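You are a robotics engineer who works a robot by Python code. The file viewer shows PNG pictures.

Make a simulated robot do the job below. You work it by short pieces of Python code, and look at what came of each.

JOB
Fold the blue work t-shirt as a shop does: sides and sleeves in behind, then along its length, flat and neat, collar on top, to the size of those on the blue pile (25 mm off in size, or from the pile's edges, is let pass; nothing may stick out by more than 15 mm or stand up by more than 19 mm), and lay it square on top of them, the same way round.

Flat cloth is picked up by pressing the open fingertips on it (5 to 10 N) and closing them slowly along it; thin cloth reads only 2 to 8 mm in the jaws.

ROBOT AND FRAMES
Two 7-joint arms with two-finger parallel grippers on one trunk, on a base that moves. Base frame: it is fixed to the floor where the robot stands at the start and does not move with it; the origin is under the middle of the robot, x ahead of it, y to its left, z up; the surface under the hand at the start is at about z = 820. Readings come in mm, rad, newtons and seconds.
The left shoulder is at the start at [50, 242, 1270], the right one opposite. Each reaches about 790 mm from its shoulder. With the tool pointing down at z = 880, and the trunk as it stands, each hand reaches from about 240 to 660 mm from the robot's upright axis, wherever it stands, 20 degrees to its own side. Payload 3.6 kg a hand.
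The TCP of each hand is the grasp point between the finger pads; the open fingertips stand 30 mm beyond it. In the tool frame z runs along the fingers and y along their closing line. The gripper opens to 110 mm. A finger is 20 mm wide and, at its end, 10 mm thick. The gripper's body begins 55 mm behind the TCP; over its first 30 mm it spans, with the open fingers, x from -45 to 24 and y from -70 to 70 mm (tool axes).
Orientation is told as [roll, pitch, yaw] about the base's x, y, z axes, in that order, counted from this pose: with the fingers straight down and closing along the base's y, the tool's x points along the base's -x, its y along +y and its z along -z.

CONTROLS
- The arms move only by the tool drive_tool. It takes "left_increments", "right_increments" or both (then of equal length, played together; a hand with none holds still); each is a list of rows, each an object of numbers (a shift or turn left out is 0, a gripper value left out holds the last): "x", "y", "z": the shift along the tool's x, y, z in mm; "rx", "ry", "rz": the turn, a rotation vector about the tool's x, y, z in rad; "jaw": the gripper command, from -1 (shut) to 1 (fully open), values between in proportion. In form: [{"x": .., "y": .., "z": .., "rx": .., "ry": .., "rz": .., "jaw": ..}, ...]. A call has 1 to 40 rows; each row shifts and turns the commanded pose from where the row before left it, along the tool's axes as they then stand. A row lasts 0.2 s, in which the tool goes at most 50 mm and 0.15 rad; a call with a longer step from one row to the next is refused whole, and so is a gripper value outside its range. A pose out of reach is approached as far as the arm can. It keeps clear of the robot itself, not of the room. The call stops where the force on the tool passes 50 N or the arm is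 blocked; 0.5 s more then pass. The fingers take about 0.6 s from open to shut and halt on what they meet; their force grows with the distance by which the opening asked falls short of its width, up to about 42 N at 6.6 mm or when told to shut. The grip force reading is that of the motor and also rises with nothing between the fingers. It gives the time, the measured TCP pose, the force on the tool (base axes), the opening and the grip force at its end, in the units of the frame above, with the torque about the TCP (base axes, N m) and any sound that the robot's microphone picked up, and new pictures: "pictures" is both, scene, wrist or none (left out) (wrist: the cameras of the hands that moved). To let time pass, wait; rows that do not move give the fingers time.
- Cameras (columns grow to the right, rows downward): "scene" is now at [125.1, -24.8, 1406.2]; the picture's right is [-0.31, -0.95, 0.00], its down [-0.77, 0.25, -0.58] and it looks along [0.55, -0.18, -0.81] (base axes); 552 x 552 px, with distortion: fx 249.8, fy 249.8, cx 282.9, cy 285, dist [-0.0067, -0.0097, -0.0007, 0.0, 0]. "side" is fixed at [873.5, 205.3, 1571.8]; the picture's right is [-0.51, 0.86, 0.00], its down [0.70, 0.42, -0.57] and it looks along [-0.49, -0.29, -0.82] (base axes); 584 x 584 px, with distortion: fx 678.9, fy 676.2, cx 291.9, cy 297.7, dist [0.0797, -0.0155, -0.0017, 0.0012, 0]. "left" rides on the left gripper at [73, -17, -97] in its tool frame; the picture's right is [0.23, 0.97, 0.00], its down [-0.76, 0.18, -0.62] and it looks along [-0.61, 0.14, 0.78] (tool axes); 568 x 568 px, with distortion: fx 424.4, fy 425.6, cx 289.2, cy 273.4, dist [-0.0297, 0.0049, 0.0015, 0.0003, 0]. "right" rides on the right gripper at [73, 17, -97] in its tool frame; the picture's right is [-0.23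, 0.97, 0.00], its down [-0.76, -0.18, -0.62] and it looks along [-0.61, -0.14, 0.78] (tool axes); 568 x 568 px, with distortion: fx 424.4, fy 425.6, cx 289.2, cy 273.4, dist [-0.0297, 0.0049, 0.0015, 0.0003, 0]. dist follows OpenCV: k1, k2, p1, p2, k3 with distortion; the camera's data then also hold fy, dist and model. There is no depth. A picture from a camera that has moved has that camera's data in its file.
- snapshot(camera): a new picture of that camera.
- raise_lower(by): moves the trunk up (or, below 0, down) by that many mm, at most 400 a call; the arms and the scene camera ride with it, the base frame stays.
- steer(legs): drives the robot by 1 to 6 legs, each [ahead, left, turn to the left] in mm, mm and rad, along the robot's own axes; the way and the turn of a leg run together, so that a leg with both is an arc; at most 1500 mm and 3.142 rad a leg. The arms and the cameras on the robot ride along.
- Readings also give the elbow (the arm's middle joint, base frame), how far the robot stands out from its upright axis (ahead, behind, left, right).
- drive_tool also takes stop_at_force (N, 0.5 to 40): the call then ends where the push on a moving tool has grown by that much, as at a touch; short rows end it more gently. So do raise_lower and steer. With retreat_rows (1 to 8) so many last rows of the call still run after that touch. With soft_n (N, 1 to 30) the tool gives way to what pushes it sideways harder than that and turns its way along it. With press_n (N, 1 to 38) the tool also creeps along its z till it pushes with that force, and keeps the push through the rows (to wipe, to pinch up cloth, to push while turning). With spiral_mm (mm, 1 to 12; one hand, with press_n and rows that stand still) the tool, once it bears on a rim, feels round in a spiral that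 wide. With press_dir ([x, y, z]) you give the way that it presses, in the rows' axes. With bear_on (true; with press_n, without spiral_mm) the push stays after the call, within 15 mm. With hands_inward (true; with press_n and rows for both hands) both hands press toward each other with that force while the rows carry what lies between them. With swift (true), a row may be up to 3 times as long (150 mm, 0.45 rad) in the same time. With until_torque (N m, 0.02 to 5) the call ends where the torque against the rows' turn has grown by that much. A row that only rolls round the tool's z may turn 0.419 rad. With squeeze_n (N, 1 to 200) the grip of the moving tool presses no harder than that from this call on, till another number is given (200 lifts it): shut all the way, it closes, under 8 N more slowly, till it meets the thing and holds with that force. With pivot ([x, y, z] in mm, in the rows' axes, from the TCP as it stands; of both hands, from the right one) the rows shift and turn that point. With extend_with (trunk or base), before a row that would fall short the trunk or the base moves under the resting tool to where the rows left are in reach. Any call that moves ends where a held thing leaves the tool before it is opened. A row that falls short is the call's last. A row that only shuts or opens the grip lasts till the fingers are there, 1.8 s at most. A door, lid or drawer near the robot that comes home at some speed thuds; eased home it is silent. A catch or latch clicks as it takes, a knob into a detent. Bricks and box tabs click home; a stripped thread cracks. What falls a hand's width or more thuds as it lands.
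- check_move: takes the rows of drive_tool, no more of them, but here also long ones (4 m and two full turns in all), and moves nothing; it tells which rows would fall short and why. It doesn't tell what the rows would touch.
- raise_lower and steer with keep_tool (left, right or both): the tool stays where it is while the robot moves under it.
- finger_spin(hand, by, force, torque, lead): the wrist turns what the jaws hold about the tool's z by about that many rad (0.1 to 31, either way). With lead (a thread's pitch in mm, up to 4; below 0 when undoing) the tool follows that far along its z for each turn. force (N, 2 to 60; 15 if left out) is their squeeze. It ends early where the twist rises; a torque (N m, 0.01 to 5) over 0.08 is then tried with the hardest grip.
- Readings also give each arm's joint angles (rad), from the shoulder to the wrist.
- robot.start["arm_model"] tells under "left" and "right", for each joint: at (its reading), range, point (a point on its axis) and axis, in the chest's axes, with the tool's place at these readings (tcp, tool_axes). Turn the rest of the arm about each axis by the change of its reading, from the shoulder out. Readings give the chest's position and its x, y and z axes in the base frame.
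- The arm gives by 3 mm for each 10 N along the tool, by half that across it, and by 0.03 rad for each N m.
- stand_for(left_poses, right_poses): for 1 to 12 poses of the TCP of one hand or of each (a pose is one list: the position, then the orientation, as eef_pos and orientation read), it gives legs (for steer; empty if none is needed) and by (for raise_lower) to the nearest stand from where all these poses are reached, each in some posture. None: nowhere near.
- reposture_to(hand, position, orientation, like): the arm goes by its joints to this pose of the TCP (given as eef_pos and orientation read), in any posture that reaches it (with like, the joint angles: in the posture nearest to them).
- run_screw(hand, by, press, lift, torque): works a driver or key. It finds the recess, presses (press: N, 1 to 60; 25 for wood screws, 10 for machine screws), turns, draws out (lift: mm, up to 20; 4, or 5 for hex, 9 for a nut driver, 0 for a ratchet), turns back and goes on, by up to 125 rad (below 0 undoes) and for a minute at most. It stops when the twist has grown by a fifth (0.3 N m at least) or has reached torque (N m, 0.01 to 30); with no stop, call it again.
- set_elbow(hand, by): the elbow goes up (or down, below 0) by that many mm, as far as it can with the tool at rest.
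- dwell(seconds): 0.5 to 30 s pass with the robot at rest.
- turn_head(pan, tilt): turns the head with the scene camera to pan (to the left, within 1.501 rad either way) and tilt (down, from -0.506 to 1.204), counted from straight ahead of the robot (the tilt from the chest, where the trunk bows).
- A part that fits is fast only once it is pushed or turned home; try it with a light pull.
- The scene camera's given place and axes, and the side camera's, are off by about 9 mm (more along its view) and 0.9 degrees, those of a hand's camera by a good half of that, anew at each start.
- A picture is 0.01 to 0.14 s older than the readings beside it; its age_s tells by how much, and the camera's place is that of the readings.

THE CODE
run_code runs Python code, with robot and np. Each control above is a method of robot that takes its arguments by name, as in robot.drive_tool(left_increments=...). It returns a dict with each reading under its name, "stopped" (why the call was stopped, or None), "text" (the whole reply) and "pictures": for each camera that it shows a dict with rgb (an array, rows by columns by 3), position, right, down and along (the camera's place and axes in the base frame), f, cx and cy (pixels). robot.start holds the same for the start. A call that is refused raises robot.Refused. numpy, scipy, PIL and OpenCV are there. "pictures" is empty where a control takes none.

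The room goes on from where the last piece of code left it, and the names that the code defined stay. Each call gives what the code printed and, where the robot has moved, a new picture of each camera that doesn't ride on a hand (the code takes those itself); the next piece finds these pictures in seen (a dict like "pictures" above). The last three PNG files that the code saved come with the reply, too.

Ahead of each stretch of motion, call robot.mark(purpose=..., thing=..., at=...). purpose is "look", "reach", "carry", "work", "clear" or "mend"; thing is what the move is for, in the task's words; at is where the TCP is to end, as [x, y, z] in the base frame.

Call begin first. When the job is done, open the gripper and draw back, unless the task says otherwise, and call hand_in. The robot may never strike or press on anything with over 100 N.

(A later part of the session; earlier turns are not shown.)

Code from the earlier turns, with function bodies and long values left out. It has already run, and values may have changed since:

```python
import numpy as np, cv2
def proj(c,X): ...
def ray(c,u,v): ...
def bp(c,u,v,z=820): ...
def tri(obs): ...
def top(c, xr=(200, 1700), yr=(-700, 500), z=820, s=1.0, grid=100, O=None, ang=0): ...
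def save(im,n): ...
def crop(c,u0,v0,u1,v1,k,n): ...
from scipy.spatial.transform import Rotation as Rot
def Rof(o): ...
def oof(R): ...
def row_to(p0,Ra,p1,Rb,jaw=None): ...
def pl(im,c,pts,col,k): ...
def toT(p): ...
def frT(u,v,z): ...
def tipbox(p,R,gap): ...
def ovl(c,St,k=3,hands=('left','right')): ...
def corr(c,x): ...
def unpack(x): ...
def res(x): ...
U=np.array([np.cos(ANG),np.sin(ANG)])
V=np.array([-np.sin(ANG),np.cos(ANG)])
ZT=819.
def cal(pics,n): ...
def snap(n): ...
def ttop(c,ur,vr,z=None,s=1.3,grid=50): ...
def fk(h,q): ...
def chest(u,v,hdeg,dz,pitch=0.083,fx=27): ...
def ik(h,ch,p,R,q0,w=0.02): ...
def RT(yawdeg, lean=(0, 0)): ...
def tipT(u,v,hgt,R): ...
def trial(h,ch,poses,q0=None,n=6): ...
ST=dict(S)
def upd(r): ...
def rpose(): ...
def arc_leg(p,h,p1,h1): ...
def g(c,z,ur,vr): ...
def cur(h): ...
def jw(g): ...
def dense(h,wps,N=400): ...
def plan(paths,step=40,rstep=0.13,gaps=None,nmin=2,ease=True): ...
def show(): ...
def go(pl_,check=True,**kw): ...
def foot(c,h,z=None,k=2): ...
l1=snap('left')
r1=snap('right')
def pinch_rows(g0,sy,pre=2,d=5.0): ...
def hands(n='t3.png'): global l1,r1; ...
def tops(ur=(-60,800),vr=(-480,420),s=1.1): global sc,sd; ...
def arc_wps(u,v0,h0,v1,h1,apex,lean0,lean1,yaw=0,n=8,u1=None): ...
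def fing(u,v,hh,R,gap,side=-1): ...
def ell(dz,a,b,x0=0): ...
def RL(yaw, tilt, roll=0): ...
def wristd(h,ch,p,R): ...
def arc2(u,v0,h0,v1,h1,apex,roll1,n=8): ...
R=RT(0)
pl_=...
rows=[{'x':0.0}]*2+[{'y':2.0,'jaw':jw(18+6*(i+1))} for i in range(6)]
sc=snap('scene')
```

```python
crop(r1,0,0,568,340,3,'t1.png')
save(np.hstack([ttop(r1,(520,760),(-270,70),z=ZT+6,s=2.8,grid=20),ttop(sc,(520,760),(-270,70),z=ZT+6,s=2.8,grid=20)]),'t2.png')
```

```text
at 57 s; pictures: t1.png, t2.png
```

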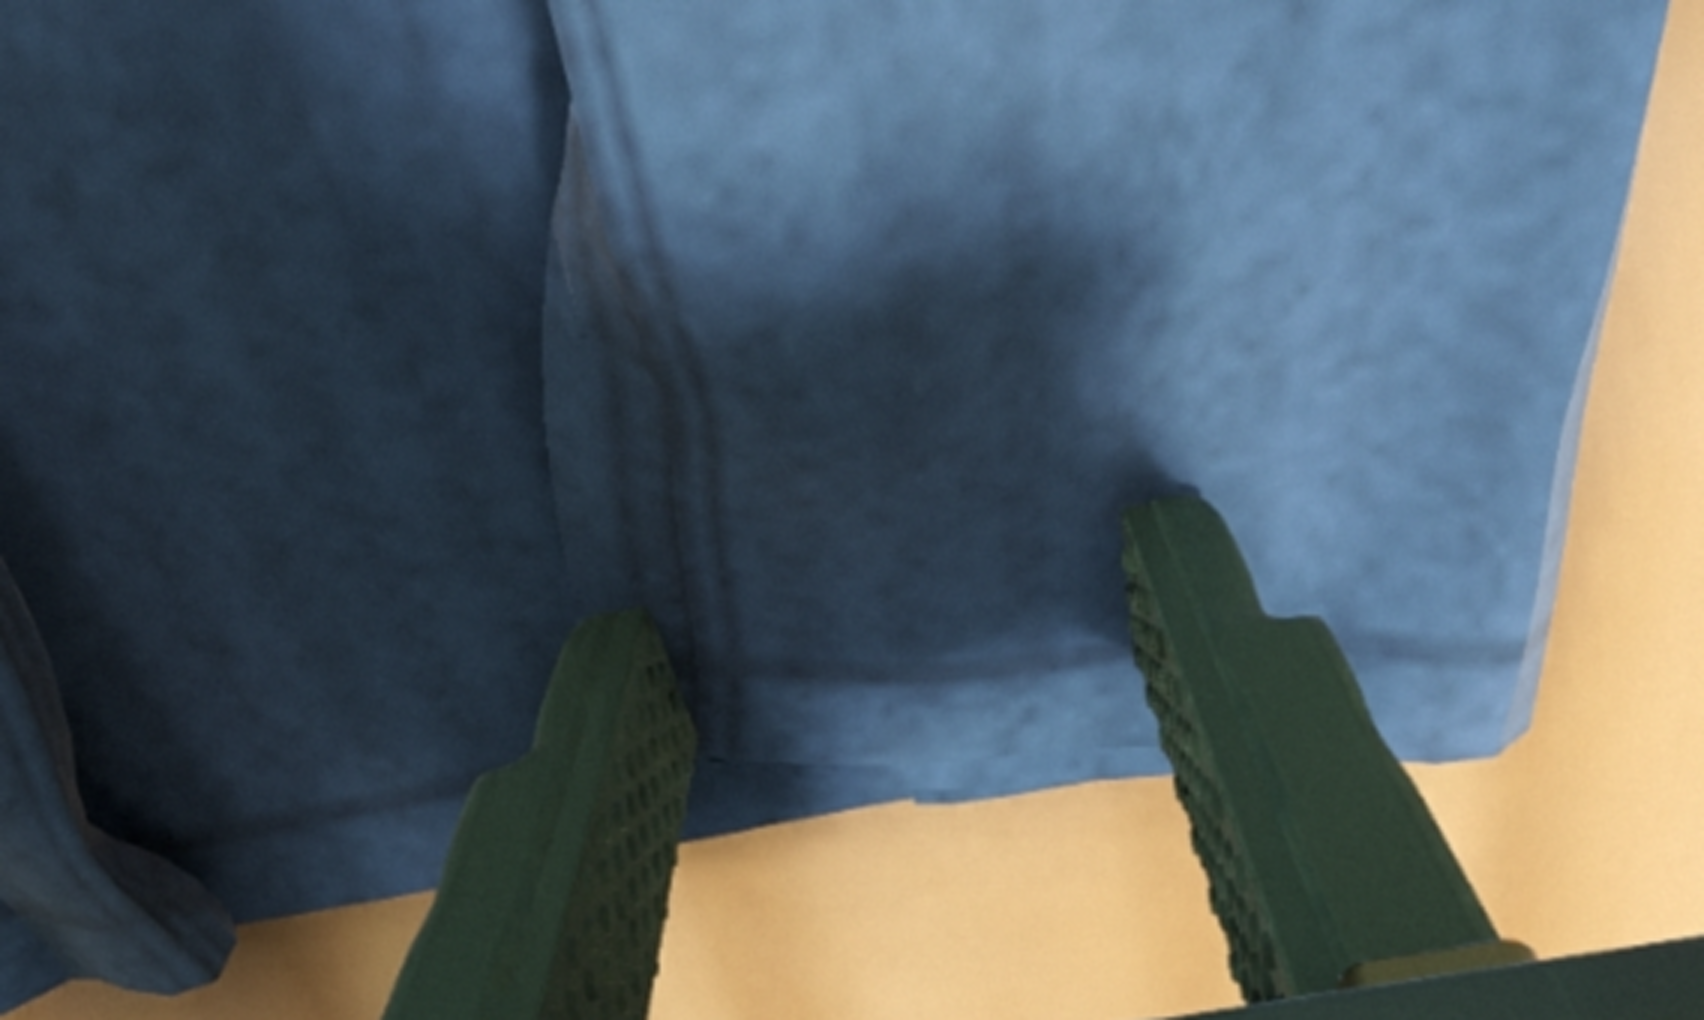

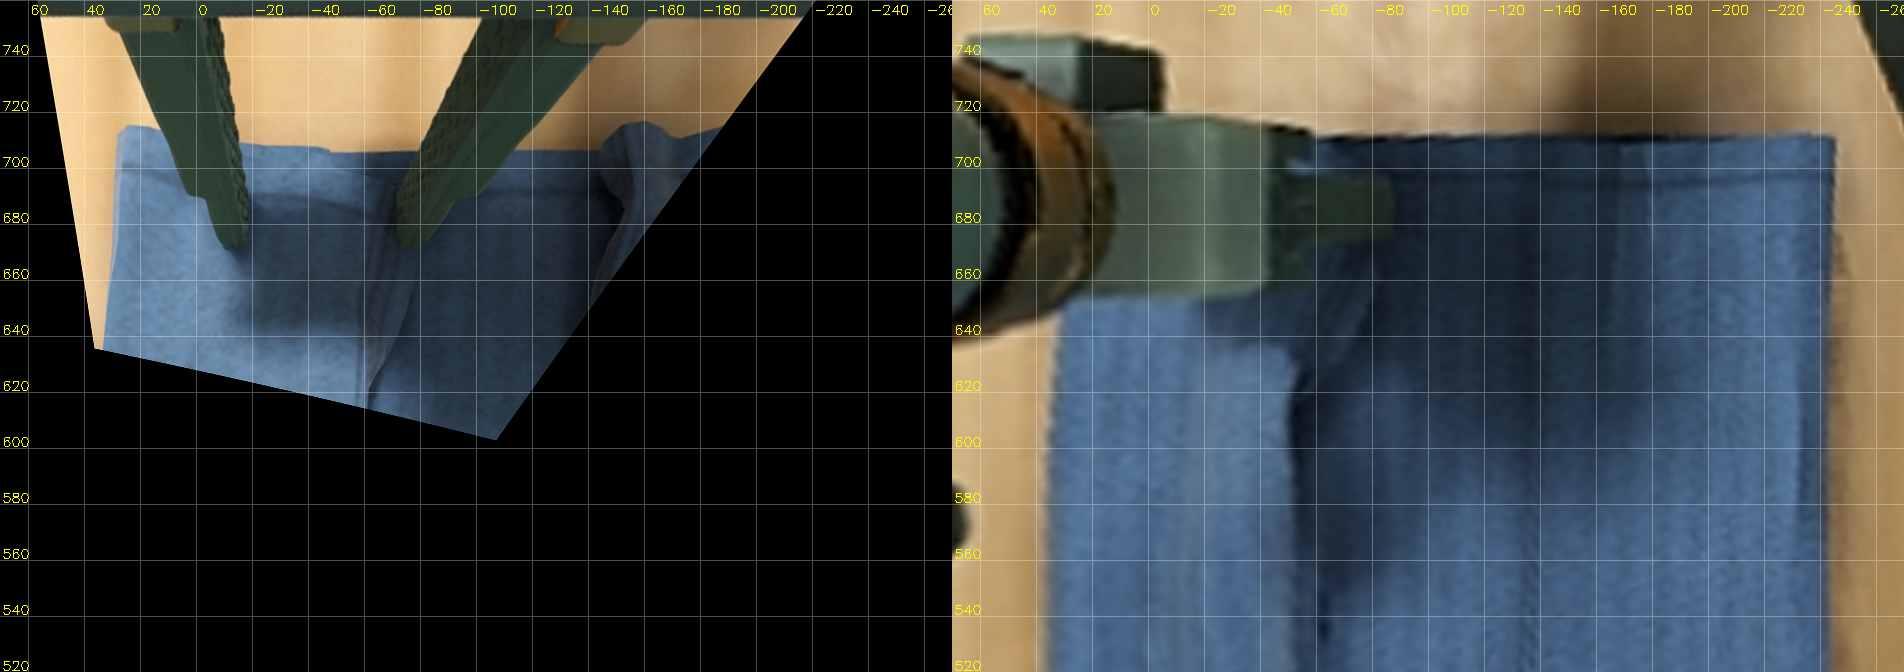

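```python
R=RT(0)
robot.mark(purpose='reach',thing='blue work t-shirt, neck',at=tipT(84,-97,4,R).tolist())
pl_=plan(dict(right=[(tipT(683,-45,30,R),R),(tipT(690,-70,75,RT(-8)),RT(-8))],left=[(tipT(85,-97,15,R),R),(tipT(84,-97,6,R),R)]),step=25,rstep=0.11)
r=go(pl_)
robot.mark(purpose='work',thing='blue work t-shirt, slide the shoulders over the table edge',at=tipT(16,-97,4,R).tolist())
rows=[{'x':0.0}]*3+[{'x':d} for d in (3,6,8.5,8.5,8.5,8.5,8.5,7.5,6,3)]
r=go(dict(left_increments=rows),check=False,press_n=4)
tops(ur=(-120,800)); hands()
```

```text
left tip [ 85.4 -97.4] h 6.5 F [0.0, -0.1, 0.1] gap 29.5 grip 0.1 q [ 1.43  1.88 -1.79  1.55  2.03 -1.25 -1.37] elb [ 150. -345.] 1181.9
right tip [690.9 -69.9] h 74.3 F [0.0, -0.2, -0.2] gap 54.0 grip 0.1 q [ 1.74 -0.04 -1.75  1.59 -2.08  1.67 -0.53] elb [ 966. -147.] 1165.1
stopped None t 59.0
["left joints allow a turn about the tool's z of: [1.745, -4.538]", "right joints allow a turn about the tool's z of: [3.84, -2.443]"]
left tip [ 17.3 -97. ] h 2.7 F [1.8, -0.5, 3.7] gap 29.5 grip 0.0 q [ 1.45  1.78 -1.86  1.2   2.22 -1.26 -1.66] elb [ 153. -319.] 1171.0
right tip [691.1 -70. ] h 74.2 F [0.0, -0.3, -0.1] gap 54.0 grip 0.3 q [ 1.74 -0.04 -1.75  1.59 -2.07  1.67 -0.53] elb [ 965. -146.] 1165.0
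stopped None t 62.1
["left joints allow a turn about the tool's z of: [1.396, -4.712]"]
at 62 s; pictures: scene, side, t1.png, t3.png
```

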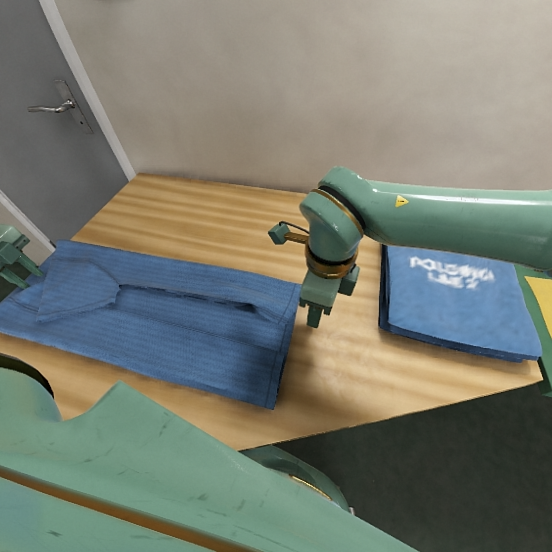

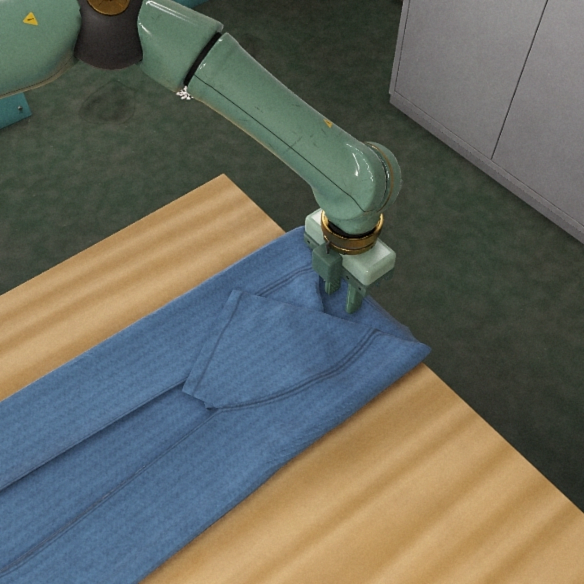

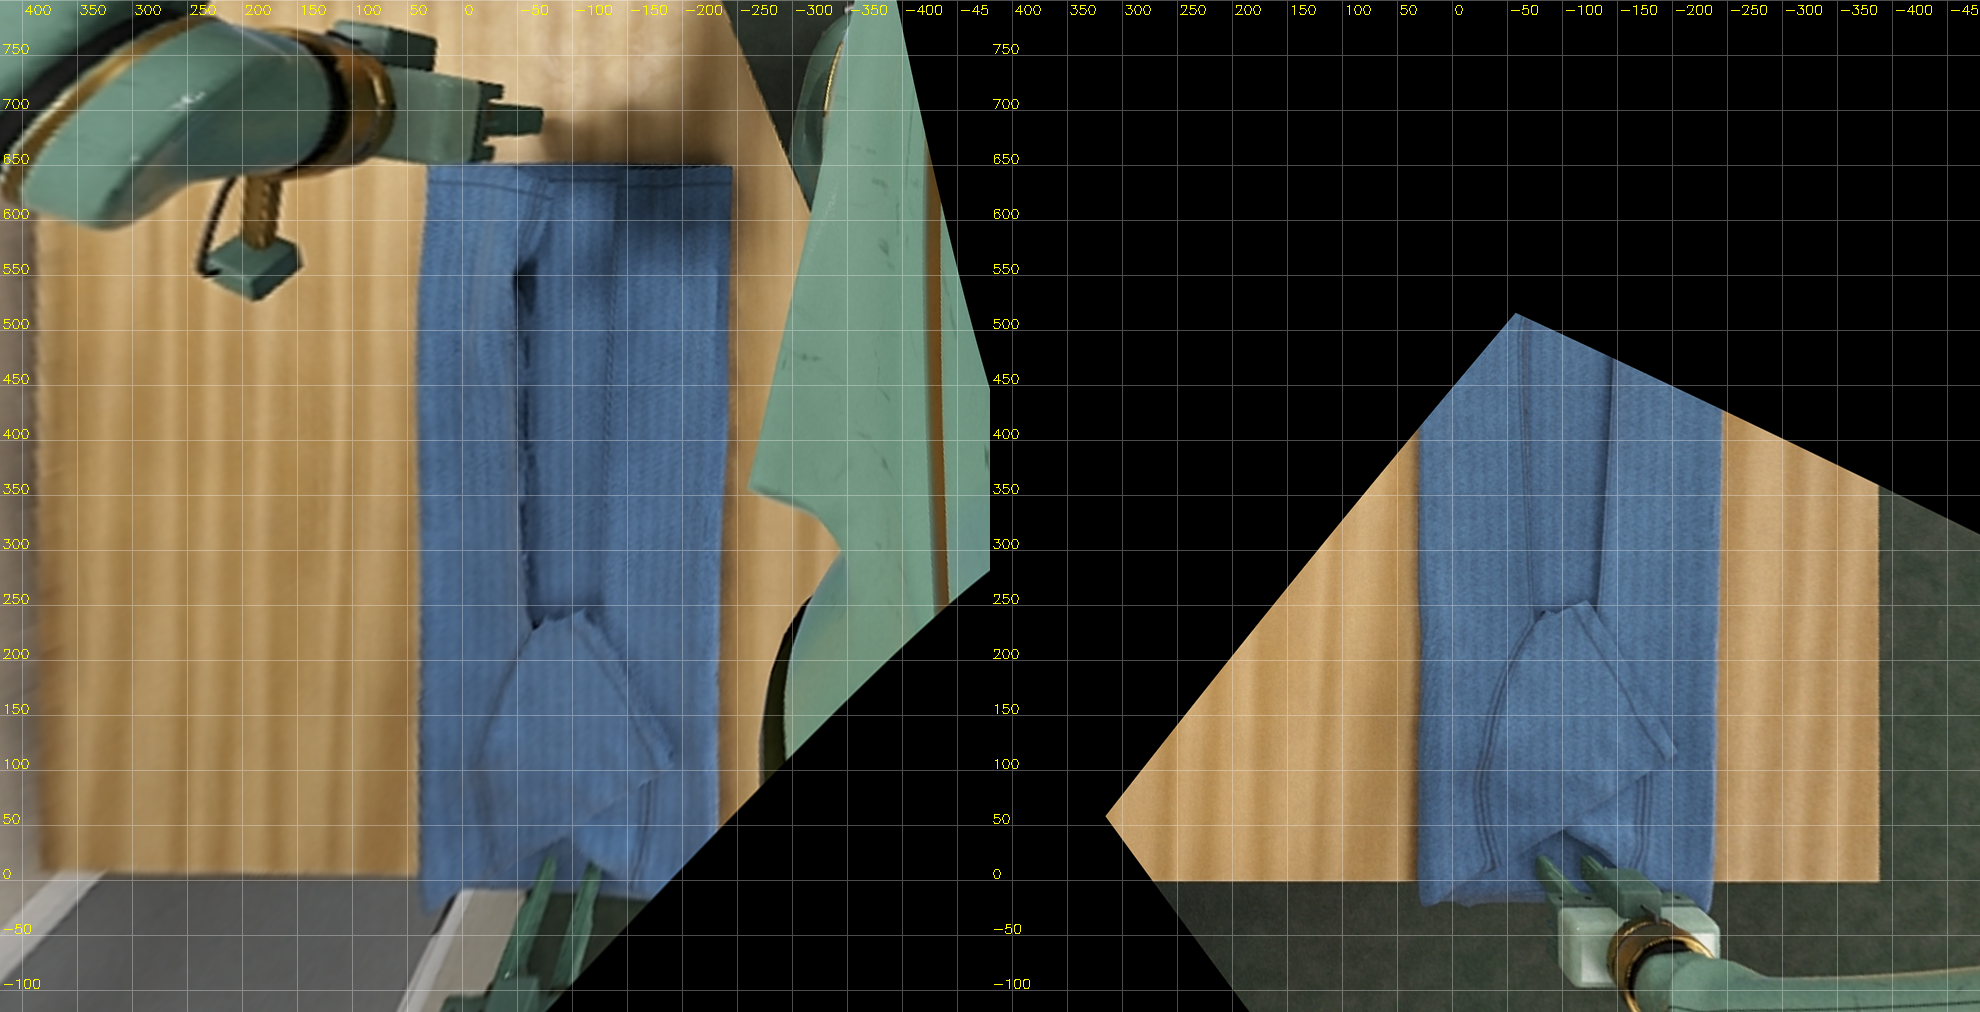

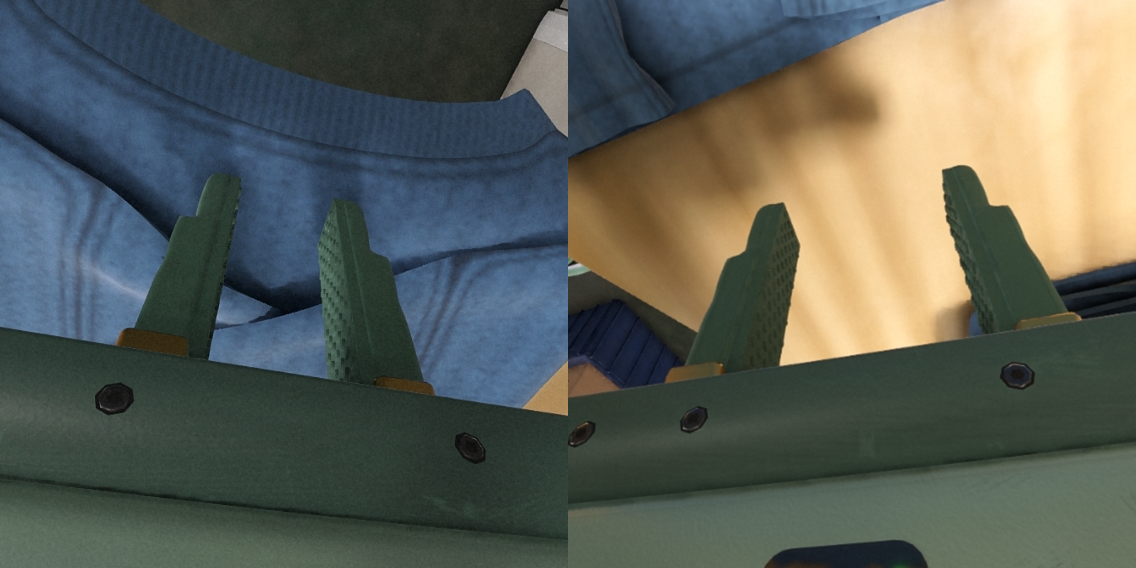

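```python
def remap(pose,stand):
    # a pose wanted at a later stand (u,v,hdeg) -> the same arm pose at the present stand
    p,R=pose; q,h=rpose(); dh=h-np.radians(stand[2]); Rz=Rot.from_euler('z',dh).as_matrix()
    a=frT(stand[0],stand[1],0); b=frT(q[0],q[1],0)
    return (b+Rz@(p-a),Rz@R)
def chk(paths,sub=3):
    pl={}
    for h,w in paths.items():
        p,R=cur(h); rows=[]
        for p1,R1 in w: rows.append(row_to(p,R,p1,R1)); p,R=p1,R1
        pl[h+'_increments']=rows
    return robot.check_move(**pl)['text']
def HP(h,u,v,hh,lu,lv=0):
    R=RT(-90 if h=='left' else 90,(lu,lv)); return (tipT(u,v,hh,R),R)
VF,VN=-22,-186
s1=(362,-578,55); s2=(57,-578,55)
def seq(h,v):
    return [remap(HP(h,631,v,100,-5),s1),remap(HP(h,631,v,3,-5),s1),remap(HP(h,608,v,5,-9),s1),remap(HP(h,560,v,100,-5),s1),remap(HP(h,460,v,195,0),s1),remap(HP(h,80,v,110,6),s2),remap(HP(h,10,v,22,12),s2),remap(HP(h,-15,v,30,8),s2)]
Wl=[(tipT(40,-95,70,RT(0)),RT(0)),(tipT(400,20,100,RT(-35)),RT(-35))]+seq('left',VF); Wr=[(tipT(720,-60,100,RT(30)),RT(30)),(tipT(760,-40,100,RT(70)),RT(70))]+seq('right',VN)
print(chk(dict(left=Wl,right=Wr)))
ch=(np.array(ST['chest position']),np.array(ST['chest axes']).T)
print([round(wristd('left',ch,*w)) for w in Wl],[round(wristd('right',ch,*w)) for w in Wr])
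trial('left',ch,Wl,ST['left_joint angles'],3);trial('right',ch,Wr,ST['right_joint angles'],3)
```

```text
right hand would fall short: row 8, 9, 10 (row 8: joint 2 at its end (1 is at the shoulder); short by 35.0 mm and 0.035 rad; no clear posture reaches the last pose from here; it does with the base -141.0 mm ahead and 141.0 to the left; with extend_with the robot looks for a place from which the rows are in reach)
[499, 377, 566, 580, 574, 513, 438, 384, 374, 369] [454, 455, 468, 484, 483, 466, 490, 524, 583, 587]
left [ 40. -95.] 919 q [ 1.44  1.9  -1.61  1.39  2.17 -1.51 -1.44] err 0.0 0.0 elbow [ 151. -350.] 1189
left [400.  20.] 949 q [ 1.54  1.33 -1.45  1.99  2.09 -1.85 -0.72] err 0.0 0.0 elbow [ 197. -186.] 1153
left [727. 135.] 949 q [ 1.63  0.14 -1.47  0.9   2.1  -2.04 -1.09] err 0.0 0.0 elbow [520. -43.] 1140
left [727. 135.] 852 q [ 1.47  0.08 -1.5   0.75  1.9  -1.82 -1.28] err 0.0 0.0 elbow [536. -56.] 1091
left [708. 127.] 854 q [ 1.48  0.12 -1.52  0.82  1.95 -1.9  -1.2 ] err 0.0 0.0 elbow [524. -53.] 1092
left [661. 109.] 949 q [ 1.64  0.42 -1.52  1.3   2.15 -2.02 -0.97] err 0.0 0.0 elbow [432. -40.] 1143
left [566.  70.] 1044 q [ 1.82  0.8  -1.49  1.71  2.38 -2.11 -0.89] err 0.0 0.0 elbow [318. -74.] 1193
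left [494.  41.] 959 q [ 1.55  1.12 -1.41  1.95  2.07 -1.8  -1.14] err 0.0 0.0 elbow [ 239. -134.] 1143
left [426.  13.] 870 q [ 1.28  1.36 -1.44  2.    1.79 -1.33 -1.52] err 0.0 0.0 elbow [ 192. -199.] 1131
left [405.   5.] 879 q [ 1.31  1.4  -1.44  2.02  1.83 -1.43 -1.49] err 0.0 0.0 elbow [ 186. -208.] 1138
right [720. -60.] 949 q [ 1.84  0.04 -1.78  1.63 -1.96  1.63 -1.23] err 0.0 0.0 elbow [ 989. -151.] 1197
right [760. -40.] 949 q [ 1.89  0.12 -1.85  1.63 -1.88  1.56 -2.01] err 0.0 0.0 elbow [1014. -158.] 1210
right [789. -17.] 949 q [ 1.89  0.2  -1.87  1.56 -1.77  1.49 -2.89] err 0.0 0.0 elbow [1038. -165.] 1208
right [789. -17.] 852 q [ 1.7   0.16 -1.95  1.47 -1.87  1.34 -2.84] err 0.0 0.0 elbow [1028. -160.] 1148
right [769. -24.] 854 q [ 1.67  0.16 -1.91  1.48 -1.84  1.32 -2.84] err 0.0 0.0 elbow [1026. -160.] 1141
right [723. -43.] 949 q [ 1.87  0.06 -1.83  1.57 -1.8   1.49 -2.73] err 0.0 0.0 elbow [ 995. -153.] 1205
right [628. -82.] 1044 q [ 2.08 -0.22 -1.7   1.44 -1.72  1.7  -2.66] err 0.0 0.0 elbow [ 904. -163.] 1268
right [ 556. -111.] 959 q [ 1.65 -0.39 -1.57  1.39 -2.34  1.97 -2.62] err 15.9 0.075 elbow [ 855. -157.] 1146
right [ 488. -139.] 870 q [ 1.22 -0.39 -1.57  1.43 -2.83  1.98 -2.63] err 57.3 0.272 elbow [ 847. -190.] 1033
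right [ 467. -147.] 879 q [ 1.24 -0.39 -1.57  1.45 -2.72  1.86 -2.55] err 62.3 0.295 elbow [ 847. -188.] 1037
at 62 s; pictures: scene, side
```

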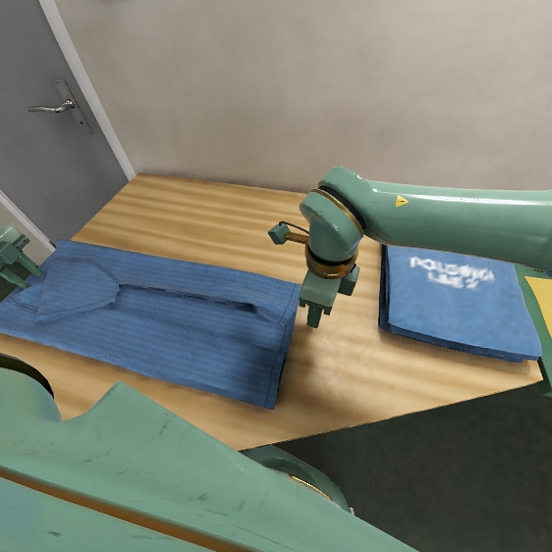

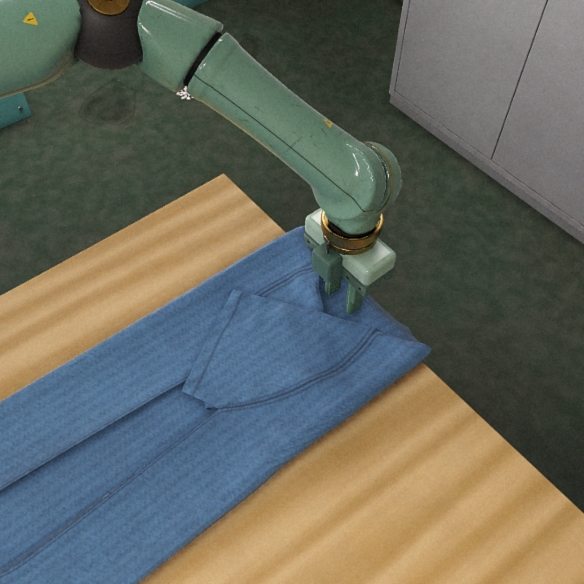

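```python
s1=(452,-580,70); s2=(-15,-580,70)
def seq(h,v):
    return [remap(HP(h,631,v,100,-5),s1),remap(HP(h,631,v,3,-5),s1),remap(HP(h,608,v,5,-9),s1),remap(HP(h,545,v,100,-5),s1),remap(HP(h,435,v,205,0),s1),remap(HP(h,190,v,205,0),s2),remap(HP(h,80,v,105,6),s2),remap(HP(h,10,v,22,10),s2),remap(HP(h,-12,v,30,6),s2)]
Wl=[(tipT(40,-95,70,RT(0)),RT(0)),(tipT(400,20,100,RT(-35)),RT(-35))]+seq('left',VF); Wr=[(tipT(720,-60,100,RT(30)),RT(30)),(tipT(760,-60,100,RT(70)),RT(70))]+seq('right',VN)
print(chk(dict(left=Wl,right=Wr)))
print([round(wristd('left',ch,*w)) for w in Wl],[round(wristd('right',ch,*w)) for w in Wr])
trial('left',ch,Wl,ST['left_joint angles'],3);trial('right',ch,Wr,ST['right_joint angles'],3)
```

```text
every row is in reach
[499, 377, 567, 581, 575, 510, 448, 576, 486, 457, 451] [454, 436, 406, 425, 426, 426, 489, 411, 441, 494, 495]
left [ 40. -95.] 919 q [ 1.44  1.9  -1.61  1.39  2.17 -1.51 -1.44] err 0.0 0.0 elbow [ 151. -350.] 1189
left [400.  20.] 949 q [ 1.54  1.33 -1.45  1.99  2.09 -1.85 -0.72] err 0.0 0.0 elbow [ 197. -186.] 1153
left [796.  94.] 949 q [ 1.62 -0.01 -1.46  0.89  2.08 -2.05 -1.21] err 0.0 0.0 elbow [566. -56.] 1138
left [796.  94.] 852 q [ 1.46 -0.07 -1.51  0.74  1.87 -1.83 -1.39] err 0.0 0.0 elbow [581. -71.] 1089
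left [775.  92.] 854 q [ 1.47 -0.03 -1.53  0.8   1.91 -1.91 -1.33] err 0.0 0.0 elbow [569. -66.] 1090
left [711.  84.] 949 q [ 1.64  0.31 -1.52  1.32  2.14 -2.03 -1.11] err 0.0 0.0 elbow [465. -38.] 1141
left [599.  70.] 1054 q [ 1.83  0.71 -1.47  1.66  2.4  -2.14 -1.08] err 0.0 0.0 elbow [345. -62.] 1197
left [819.  97.] 1054 q [ 1.84 -0.06 -1.47  0.79  2.31 -2.12 -1.2 ] err 0.0 0.0 elbow [580. -61.] 1204
left [707.  83.] 954 q [ 1.59  0.44 -1.44  1.46  2.04 -1.84 -1.2 ] err 0.0 0.0 elbow [425. -42.] 1131
left [635.  74.] 871 q [ 1.37  0.67 -1.4   1.62  1.82 -1.62 -1.39] err 0.0 0.0 elbow [351. -72.] 1080
left [616.  72.] 879 q [ 1.41  0.7  -1.43  1.64  1.87 -1.7  -1.34] err 0.0 0.0 elbow [344. -72.] 1090
right [720. -60.] 949 q [ 1.84  0.04 -1.78  1.63 -1.96  1.63 -1.23] err 0.0 0.0 elbow [ 989. -151.] 1197
right [760. -60.] 949 q [ 1.9   0.15 -1.85  1.72 -1.9   1.55 -1.94] err 0.0 0.0 elbow [1021. -160.] 1212
right [816. -69.] 949 q [ 1.91  0.36 -1.88  1.86 -1.85  1.44 -2.46] err 0.0 0.0 elbow [1085. -187.] 1214
right [816. -69.] 852 q [ 1.72  0.32 -1.97  1.77 -1.99  1.29 -2.4 ] err 0.0 0.0 elbow [1075. -178.] 1154
right [795. -71.] 854 q [ 1.69  0.31 -1.93  1.77 -1.96  1.26 -2.39] err 0.0 0.0 elbow [1072. -177.] 1146
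right [731. -79.] 949 q [ 1.88  0.13 -1.82  1.77 -1.87  1.47 -2.32] err 0.0 0.0 elbow [1016. -158.] 1207
right [619. -93.] 1054 q [ 2.1  -0.24 -1.67  1.44 -1.72  1.73 -2.38] err 0.0 0.0 elbow [ 898. -165.] 1272
right [839. -66.] 1054 q [ 2.13  0.4  -1.8   1.84 -1.75  1.7  -2.64] err 0.0 0.0 elbow [1089. -208.] 1278
right [727. -80.] 954 q [ 1.95 -0.   -1.87  1.7  -1.9   1.62 -2.33] err 0.0 0.0 elbow [ 975. -153.] 1227
right [656. -89.] 871 q [ 1.77 -0.3  -1.98  1.42 -1.97  1.59 -2.26] err 0.0 0.0 elbow [ 884. -149.] 1169
right [636. -91.] 879 q [ 1.76 -0.31 -1.93  1.41 -1.97  1.57 -2.25] err 0.0 0.0 elbow [ 882. -150.] 1167
at 62 s; pictures: scene, side
```

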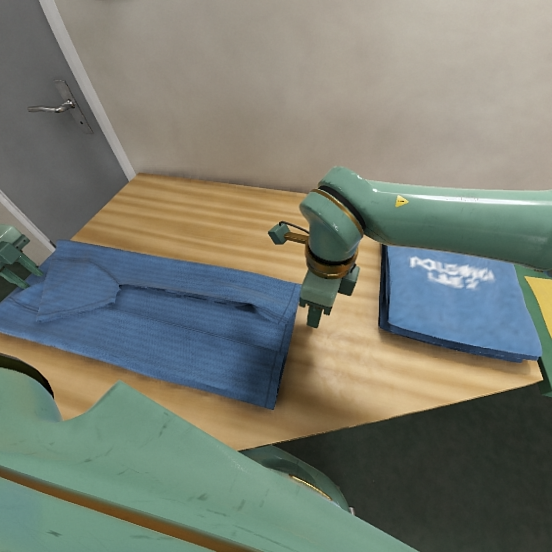

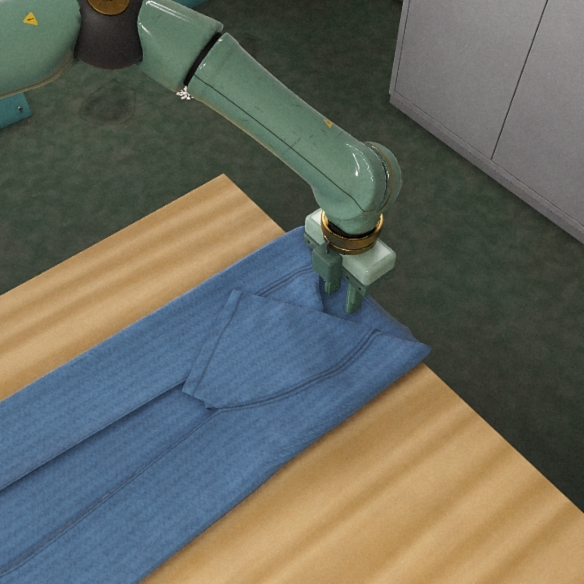

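```python
robot.mark(purpose='reach',thing='blue work t-shirt, hem',at=HP('left',631,VF,4,-5)[0].tolist())
Wl=[(tipT(25,-96,45,RT(0)),RT(0)),(tipT(150,-70,90,RT(-12)),RT(-12)),(tipT(450,20,95,RT(-48)),RT(-48)),remap(HP('left',631,VF,85,-5),s1)]
Wr=[(tipT(697,-70,78,RT(-2)),RT(-2)),(tipT(725,-70,85,RT(22)),RT(22)),(tipT(775,-70,85,RT(62)),RT(62)),remap(HP('right',631,VN,85,-5),s1)]
pl_=plan(dict(left=Wl,right=Wr),gaps=dict(left=46,right=46),step=46,rstep=0.135)
print(len(pl_['left_increments']))
r=go(pl_)
if r is not None and r['stopped'] is None:
    p,h=rpose()
    r=upd(robot.steer(legs=[arc_leg(p,h,s1[:2],np.radians(s1[2]))])); print(r['stopped'],rpose()); show()
    hands()
```

```text
21
left tip [793.5  92.2] h 79.3 F [0.1, 0.3, -0.1] gap 45.6 grip 0.0 q [ 1.55 -0.03 -1.39  0.87  1.99 -2.08 -1.21] elb [569. -60.] 1117.9
right tip [813.  -69.1] h 84.8 F [-0.2, -0.2, 0.0] gap 46.1 grip 0.1 q [ 1.9   0.35 -1.91  1.86 -1.85  1.4  -2.44] elb [1082. -184.] 1210.0
stopped None t 67.2
["left joints allow a turn about the tool's z of: [1.745, -4.538]", "right joints allow a turn about the tool's z of: [5.934, -0.524]"]
None (array([ 453.527, -574.195]), np.float64(1.2223205211468715))
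left tip [634.6 -24. ] h 79.3 F [0.2, -0.2, 0.1] gap 45.6 grip 0.0 q [ 1.55 -0.03 -1.39  0.87  1.99 -2.08 -1.21] elb [ 392. -146.] 1117.9
right tip [ 633.9 -186.3] h 84.6 F [-0.1, -0.1, 0.0] gap 46.1 grip 0.1 q [ 1.9   0.35 -1.91  1.86 -1.85  1.4  -2.44] elb [ 886. -336.] 1210.1
stopped None t 69.7
at 70 s; pictures: scene, side, t3.png
```

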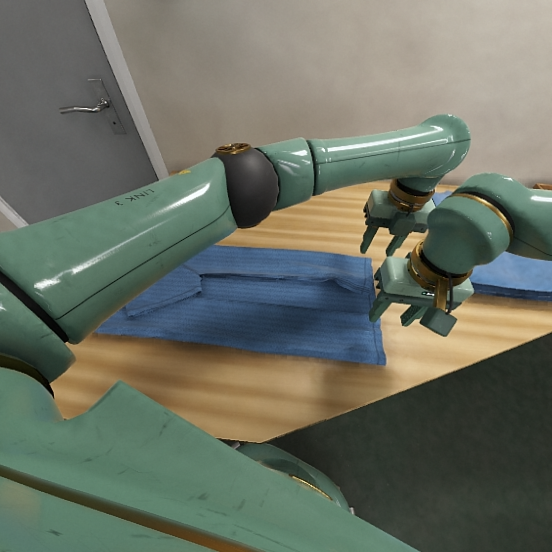

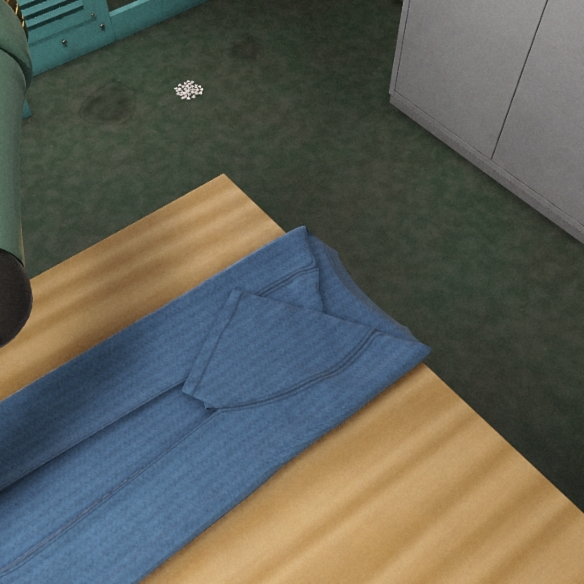

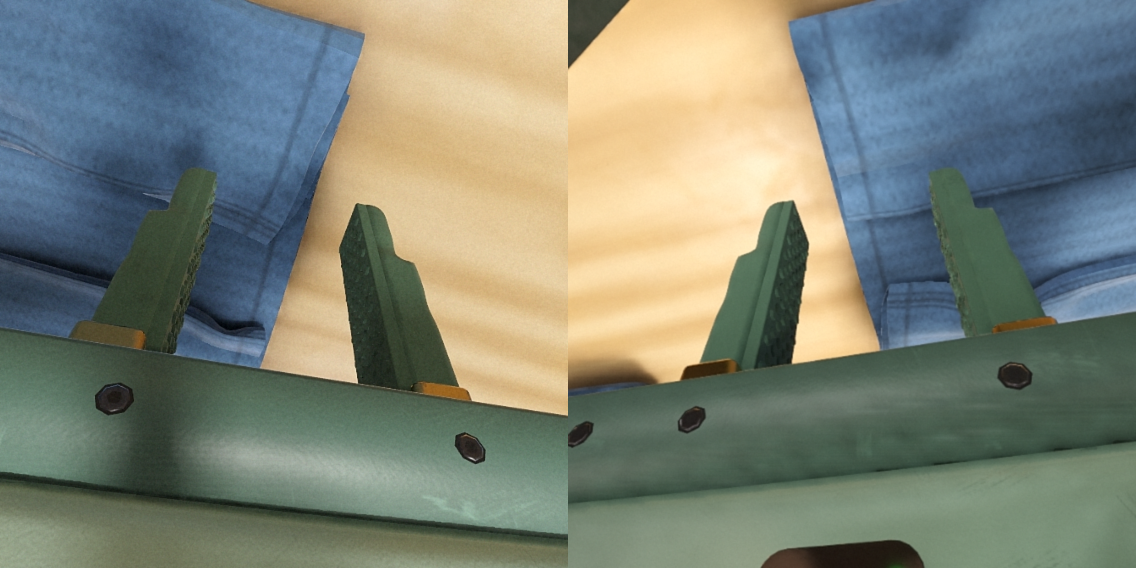

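```python
save(np.vstack([ttop(l1,(540,700),(-270,60),z=ZT+4,s=4,grid=20),ttop(r1,(540,700),(-270,60),z=ZT+2,s=4,grid=20)]),'t2.png')
```

```text
at 70 s; pictures: t2.png
```

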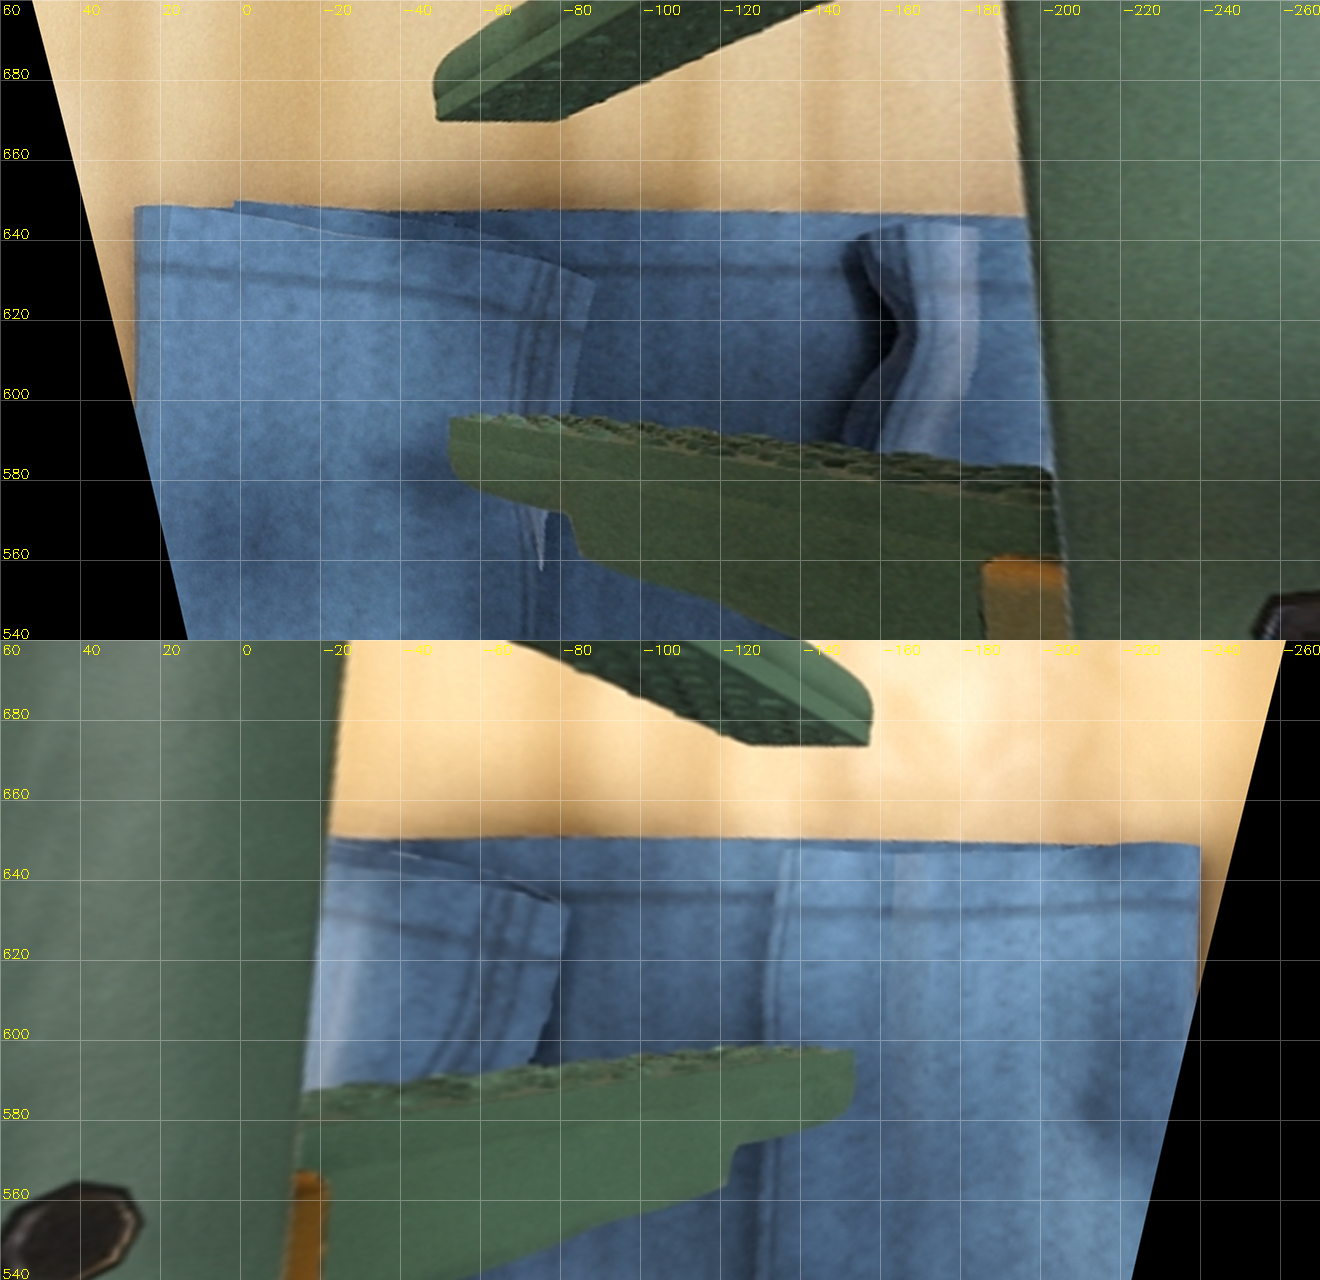

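```python
print(ST['left_torque'],ST['right_torque'])
pl_=plan(dict(left=[HP('left',628.5,-20,9,-6)],right=[HP('right',629.5,-187,6,-6)]),step=24)
r=go(pl_); print(ST['left_torque'],ST['right_torque'])
robot.mark(purpose='work',thing='blue work t-shirt, pinch the hem',at=HP('left',610,-20,4,-9)[0].tolist())
r=go(dict(left_increments=[{'x':0}]*5,right_increments=[{'x':0}]*5),check=False,press_n=8)
print(ST['left_torque'],ST['right_torque'])
for h in('left','right'): print(h,np.array(ST[h+'_torque'])[:2]@V,np.array(ST[h+'_force'])[:2]@U, np.degrees(np.arcsin(cur(h)[1][:2,2]@U)))
hands()
```

```text
[0.0, 0.01, 0.0] [0.01, -0.02, 0.01]
left tip [627.6 -19.7] h 9.2 F [0.2, -0.3, 0.2] gap 45.6 grip 0.1 q [ 1.44 -0.06 -1.4   0.76  1.81 -1.92 -1.36] elb [ 398. -159.] 1083.1
right tip [ 628.5 -187.2] h 5.9 F [-0.1, -0.3, 0.6] gap 46.1 grip 0.0 q [ 1.74  0.32 -1.98  1.79 -1.96  1.26 -2.38] elb [ 878. -326.] 1158.9
stopped None t 72.0
["left joints allow a turn about the tool's z of: [1.571, -4.538]", "right joints allow a turn about the tool's z of: [5.934, -0.698]"]
[0.02, 0.02, -0.01] [0.06, -0.01, 0.0]
left tip [627.7 -20.5] h 3.9 F [-0.4, -0.9, 8.0] gap 45.4 grip 0.1 q [ 1.43 -0.06 -1.4   0.75  1.8  -1.9  -1.38] elb [ 399. -160.] 1080.0
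right tip [ 628.1 -187.2] h 1.6 F [1.9, -1.3, 7.2] gap 46.3 grip 1.6 q [ 1.74  0.31 -1.99  1.78 -1.97  1.26 -2.37] elb [ 876. -325.] 1157.0
stopped None t 73.3
["left joints allow a turn about the tool's z of: [1.571, -4.538]", "right joints allow a turn about the tool's z of: [5.934, -0.698]"]
[-0.14, -0.15, -0.03] [-0.09, -0.27, 0.0]
left -0.18869635608138985 -0.06977365561242253 -5.7299795841861005
right -0.28451195381198763 2.229040856596761 -5.499966039746012
at 73 s; pictures: scene, side, t3.png
```

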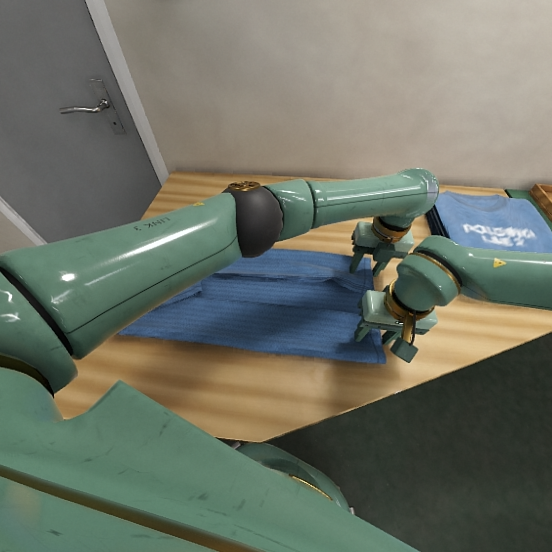

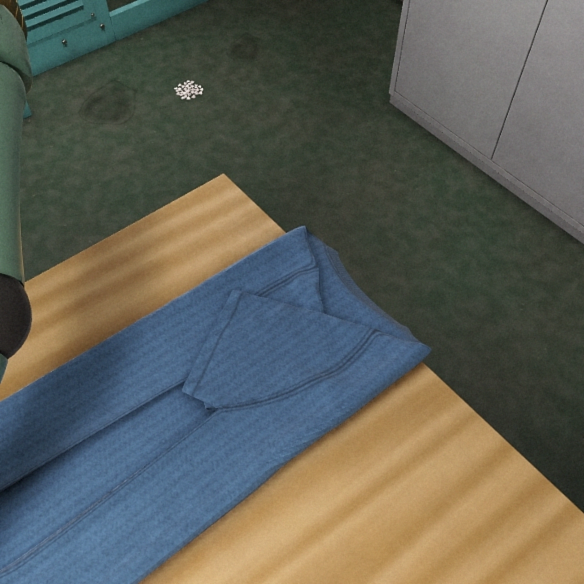

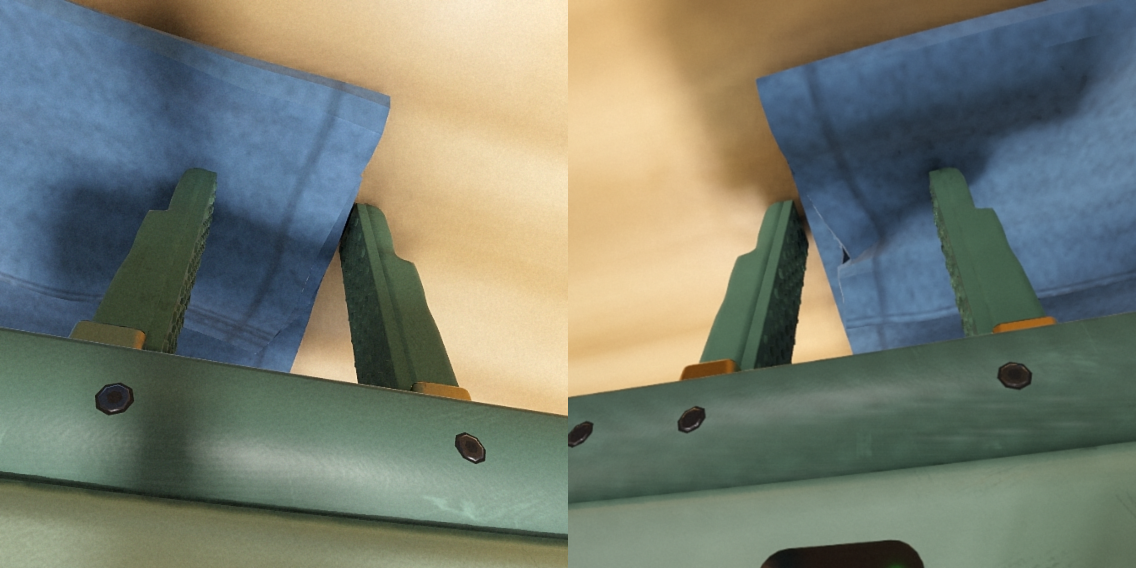

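```python
def roll_rows(h,dlean,pivot_u,n=2,du=0.0):
    # turn about the table's v axis through a fingertip point pivot_u mm along u from the tip centre
    p,R=cur(h); piv=p+30*R[:,2]+np.r_[U,0]*pivot_u; rows=[]; pa,Ra=p,R
    for k in range(1,n+1):
        Q=Rot.from_rotvec(-np.r_[V,0]*np.radians(dlean)*k/n).as_matrix()
        pb=piv+Q@(p-piv)+np.r_[U,0]*du*k/n; Rb=Q@R; rows.append(row_to(pa,Ra,pb,Rb)); pa,Ra=pb,Rb
    return rows
def tq():
    for h in('left','right'):
        Fu=np.array(ST[h+'_force'])[:2]@U; Fz=ST[h+'_force'][2]; T=np.array(ST[h+'_torque'])[:2]@V
        print(h,'contact u from TCP',round((-T*1000-30*Fu)/max(Fz,.5),1),'Fz',Fz,'lean',round(np.degrees(np.arcsin(cur(h)[1][:2,2]@U)),1))
r=go(dict(left_increments=roll_rows('left',2.1,28)+[{'x':0}]*2,right_increments=roll_rows('right',2.1,28)+[{'x':0}]*2),check=False,press_n=8)
tq()
```

```text
left tip [627.7 -20.4] h 3.1 F [0.1, -0.4, 7.4] gap 45.4 grip 0.0 q [ 1.42 -0.03 -1.4   0.82  1.79 -1.88 -1.36] elb [ 389. -155.] 1076.8
right tip [ 627.5 -187.1] h 1.0 F [1.6, -0.9, 7.8] gap 45.8 grip 0.1 q [ 1.74  0.29 -2.    1.77 -1.98  1.28 -2.36] elb [ 870. -322.] 1159.0
stopped None t 74.3
["left joints allow a turn about the tool's z of: [1.571, -4.538]", "right joints allow a turn about the tool's z of: [5.934, -0.698]"]
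left contact u from TCP -2.6 Fz 7.4 lean -3.8
right contact u from TCP -0.6 Fz 7.8 lean -4.2
at 74 s; pictures: scene, side
```

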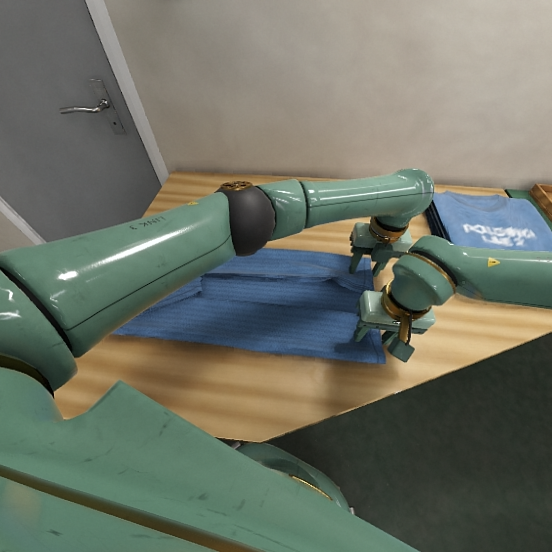

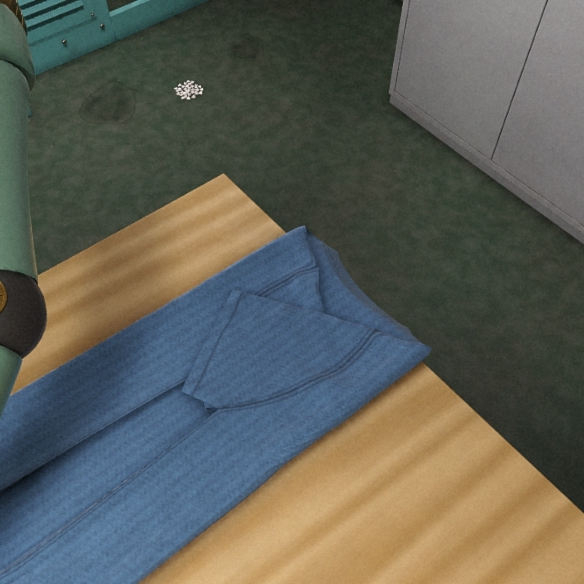

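```python
def plow_rows(h,gs=(41,36,31,26,21,16,11,0),gf=7):
    p,R=cur(h); g0=ST[h+'_finger_gap']; U3=np.r_[U,0]; sg=np.sign(R[:,1]@U3)
    Pin=p+30*R[:,2]-sg*g0/2*R[:,1]; th0=-np.arcsin(R[:,2]@U3); t=np.sin(th0)*(g0+7)
    rows=[{'x':0.0}]; pa,Ra=p,R
    for g in gs:
        ge=max(g,gf); th_=min(np.arcsin(t/(ge+7)),np.radians(8))
        Rb=Rot.from_rotvec(np.r_[V,0]*(th_-th0)).as_matrix()@R
        pb=Pin+sg*ge/2*Rb[:,1]-30*Rb[:,2]
        rows.append(row_to(pa,Ra,pb,Rb,jw(g))); pa,Ra=pb,Rb
    print(h,np.degrees(np.arcsin(Ra[:,2]@U3)))
    return rows+[{'x':0.0,'jaw':-1.0}]*2
r=go(dict(left_increments=plow_rows('left'),right_increments=plow_rows('right')),check=False,press_n=8)
hands(); sc=snap('scene'); crop(sc,220,200,460,390,6,'t2.png')
```

```text
left -7.999990529521505
right -7.999965228235448
left tip [609.4 -21. ] h 3.8 F [2.1, -0.9, 7.0] gap 6.7 grip 24.0 q [ 1.42 -0.01 -1.42  0.84  1.82 -1.96 -1.31] elb [ 384. -152.] 1077.0
right tip [ 608.6 -186.8] h 2.7 F [1.7, 0.4, 8.5] gap 4.3 grip 42.2 q [ 1.71  0.28 -1.97  1.77 -1.96  1.24 -2.35] elb [ 869. -321.] 1151.9
stopped None t 76.7
["left joints allow a turn about the tool's z of: [1.571, -4.363]", "right joints allow a turn about the tool's z of: [5.934, -0.698]"]
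at 77 s; pictures: scene, side, t3.png, t2.png
```

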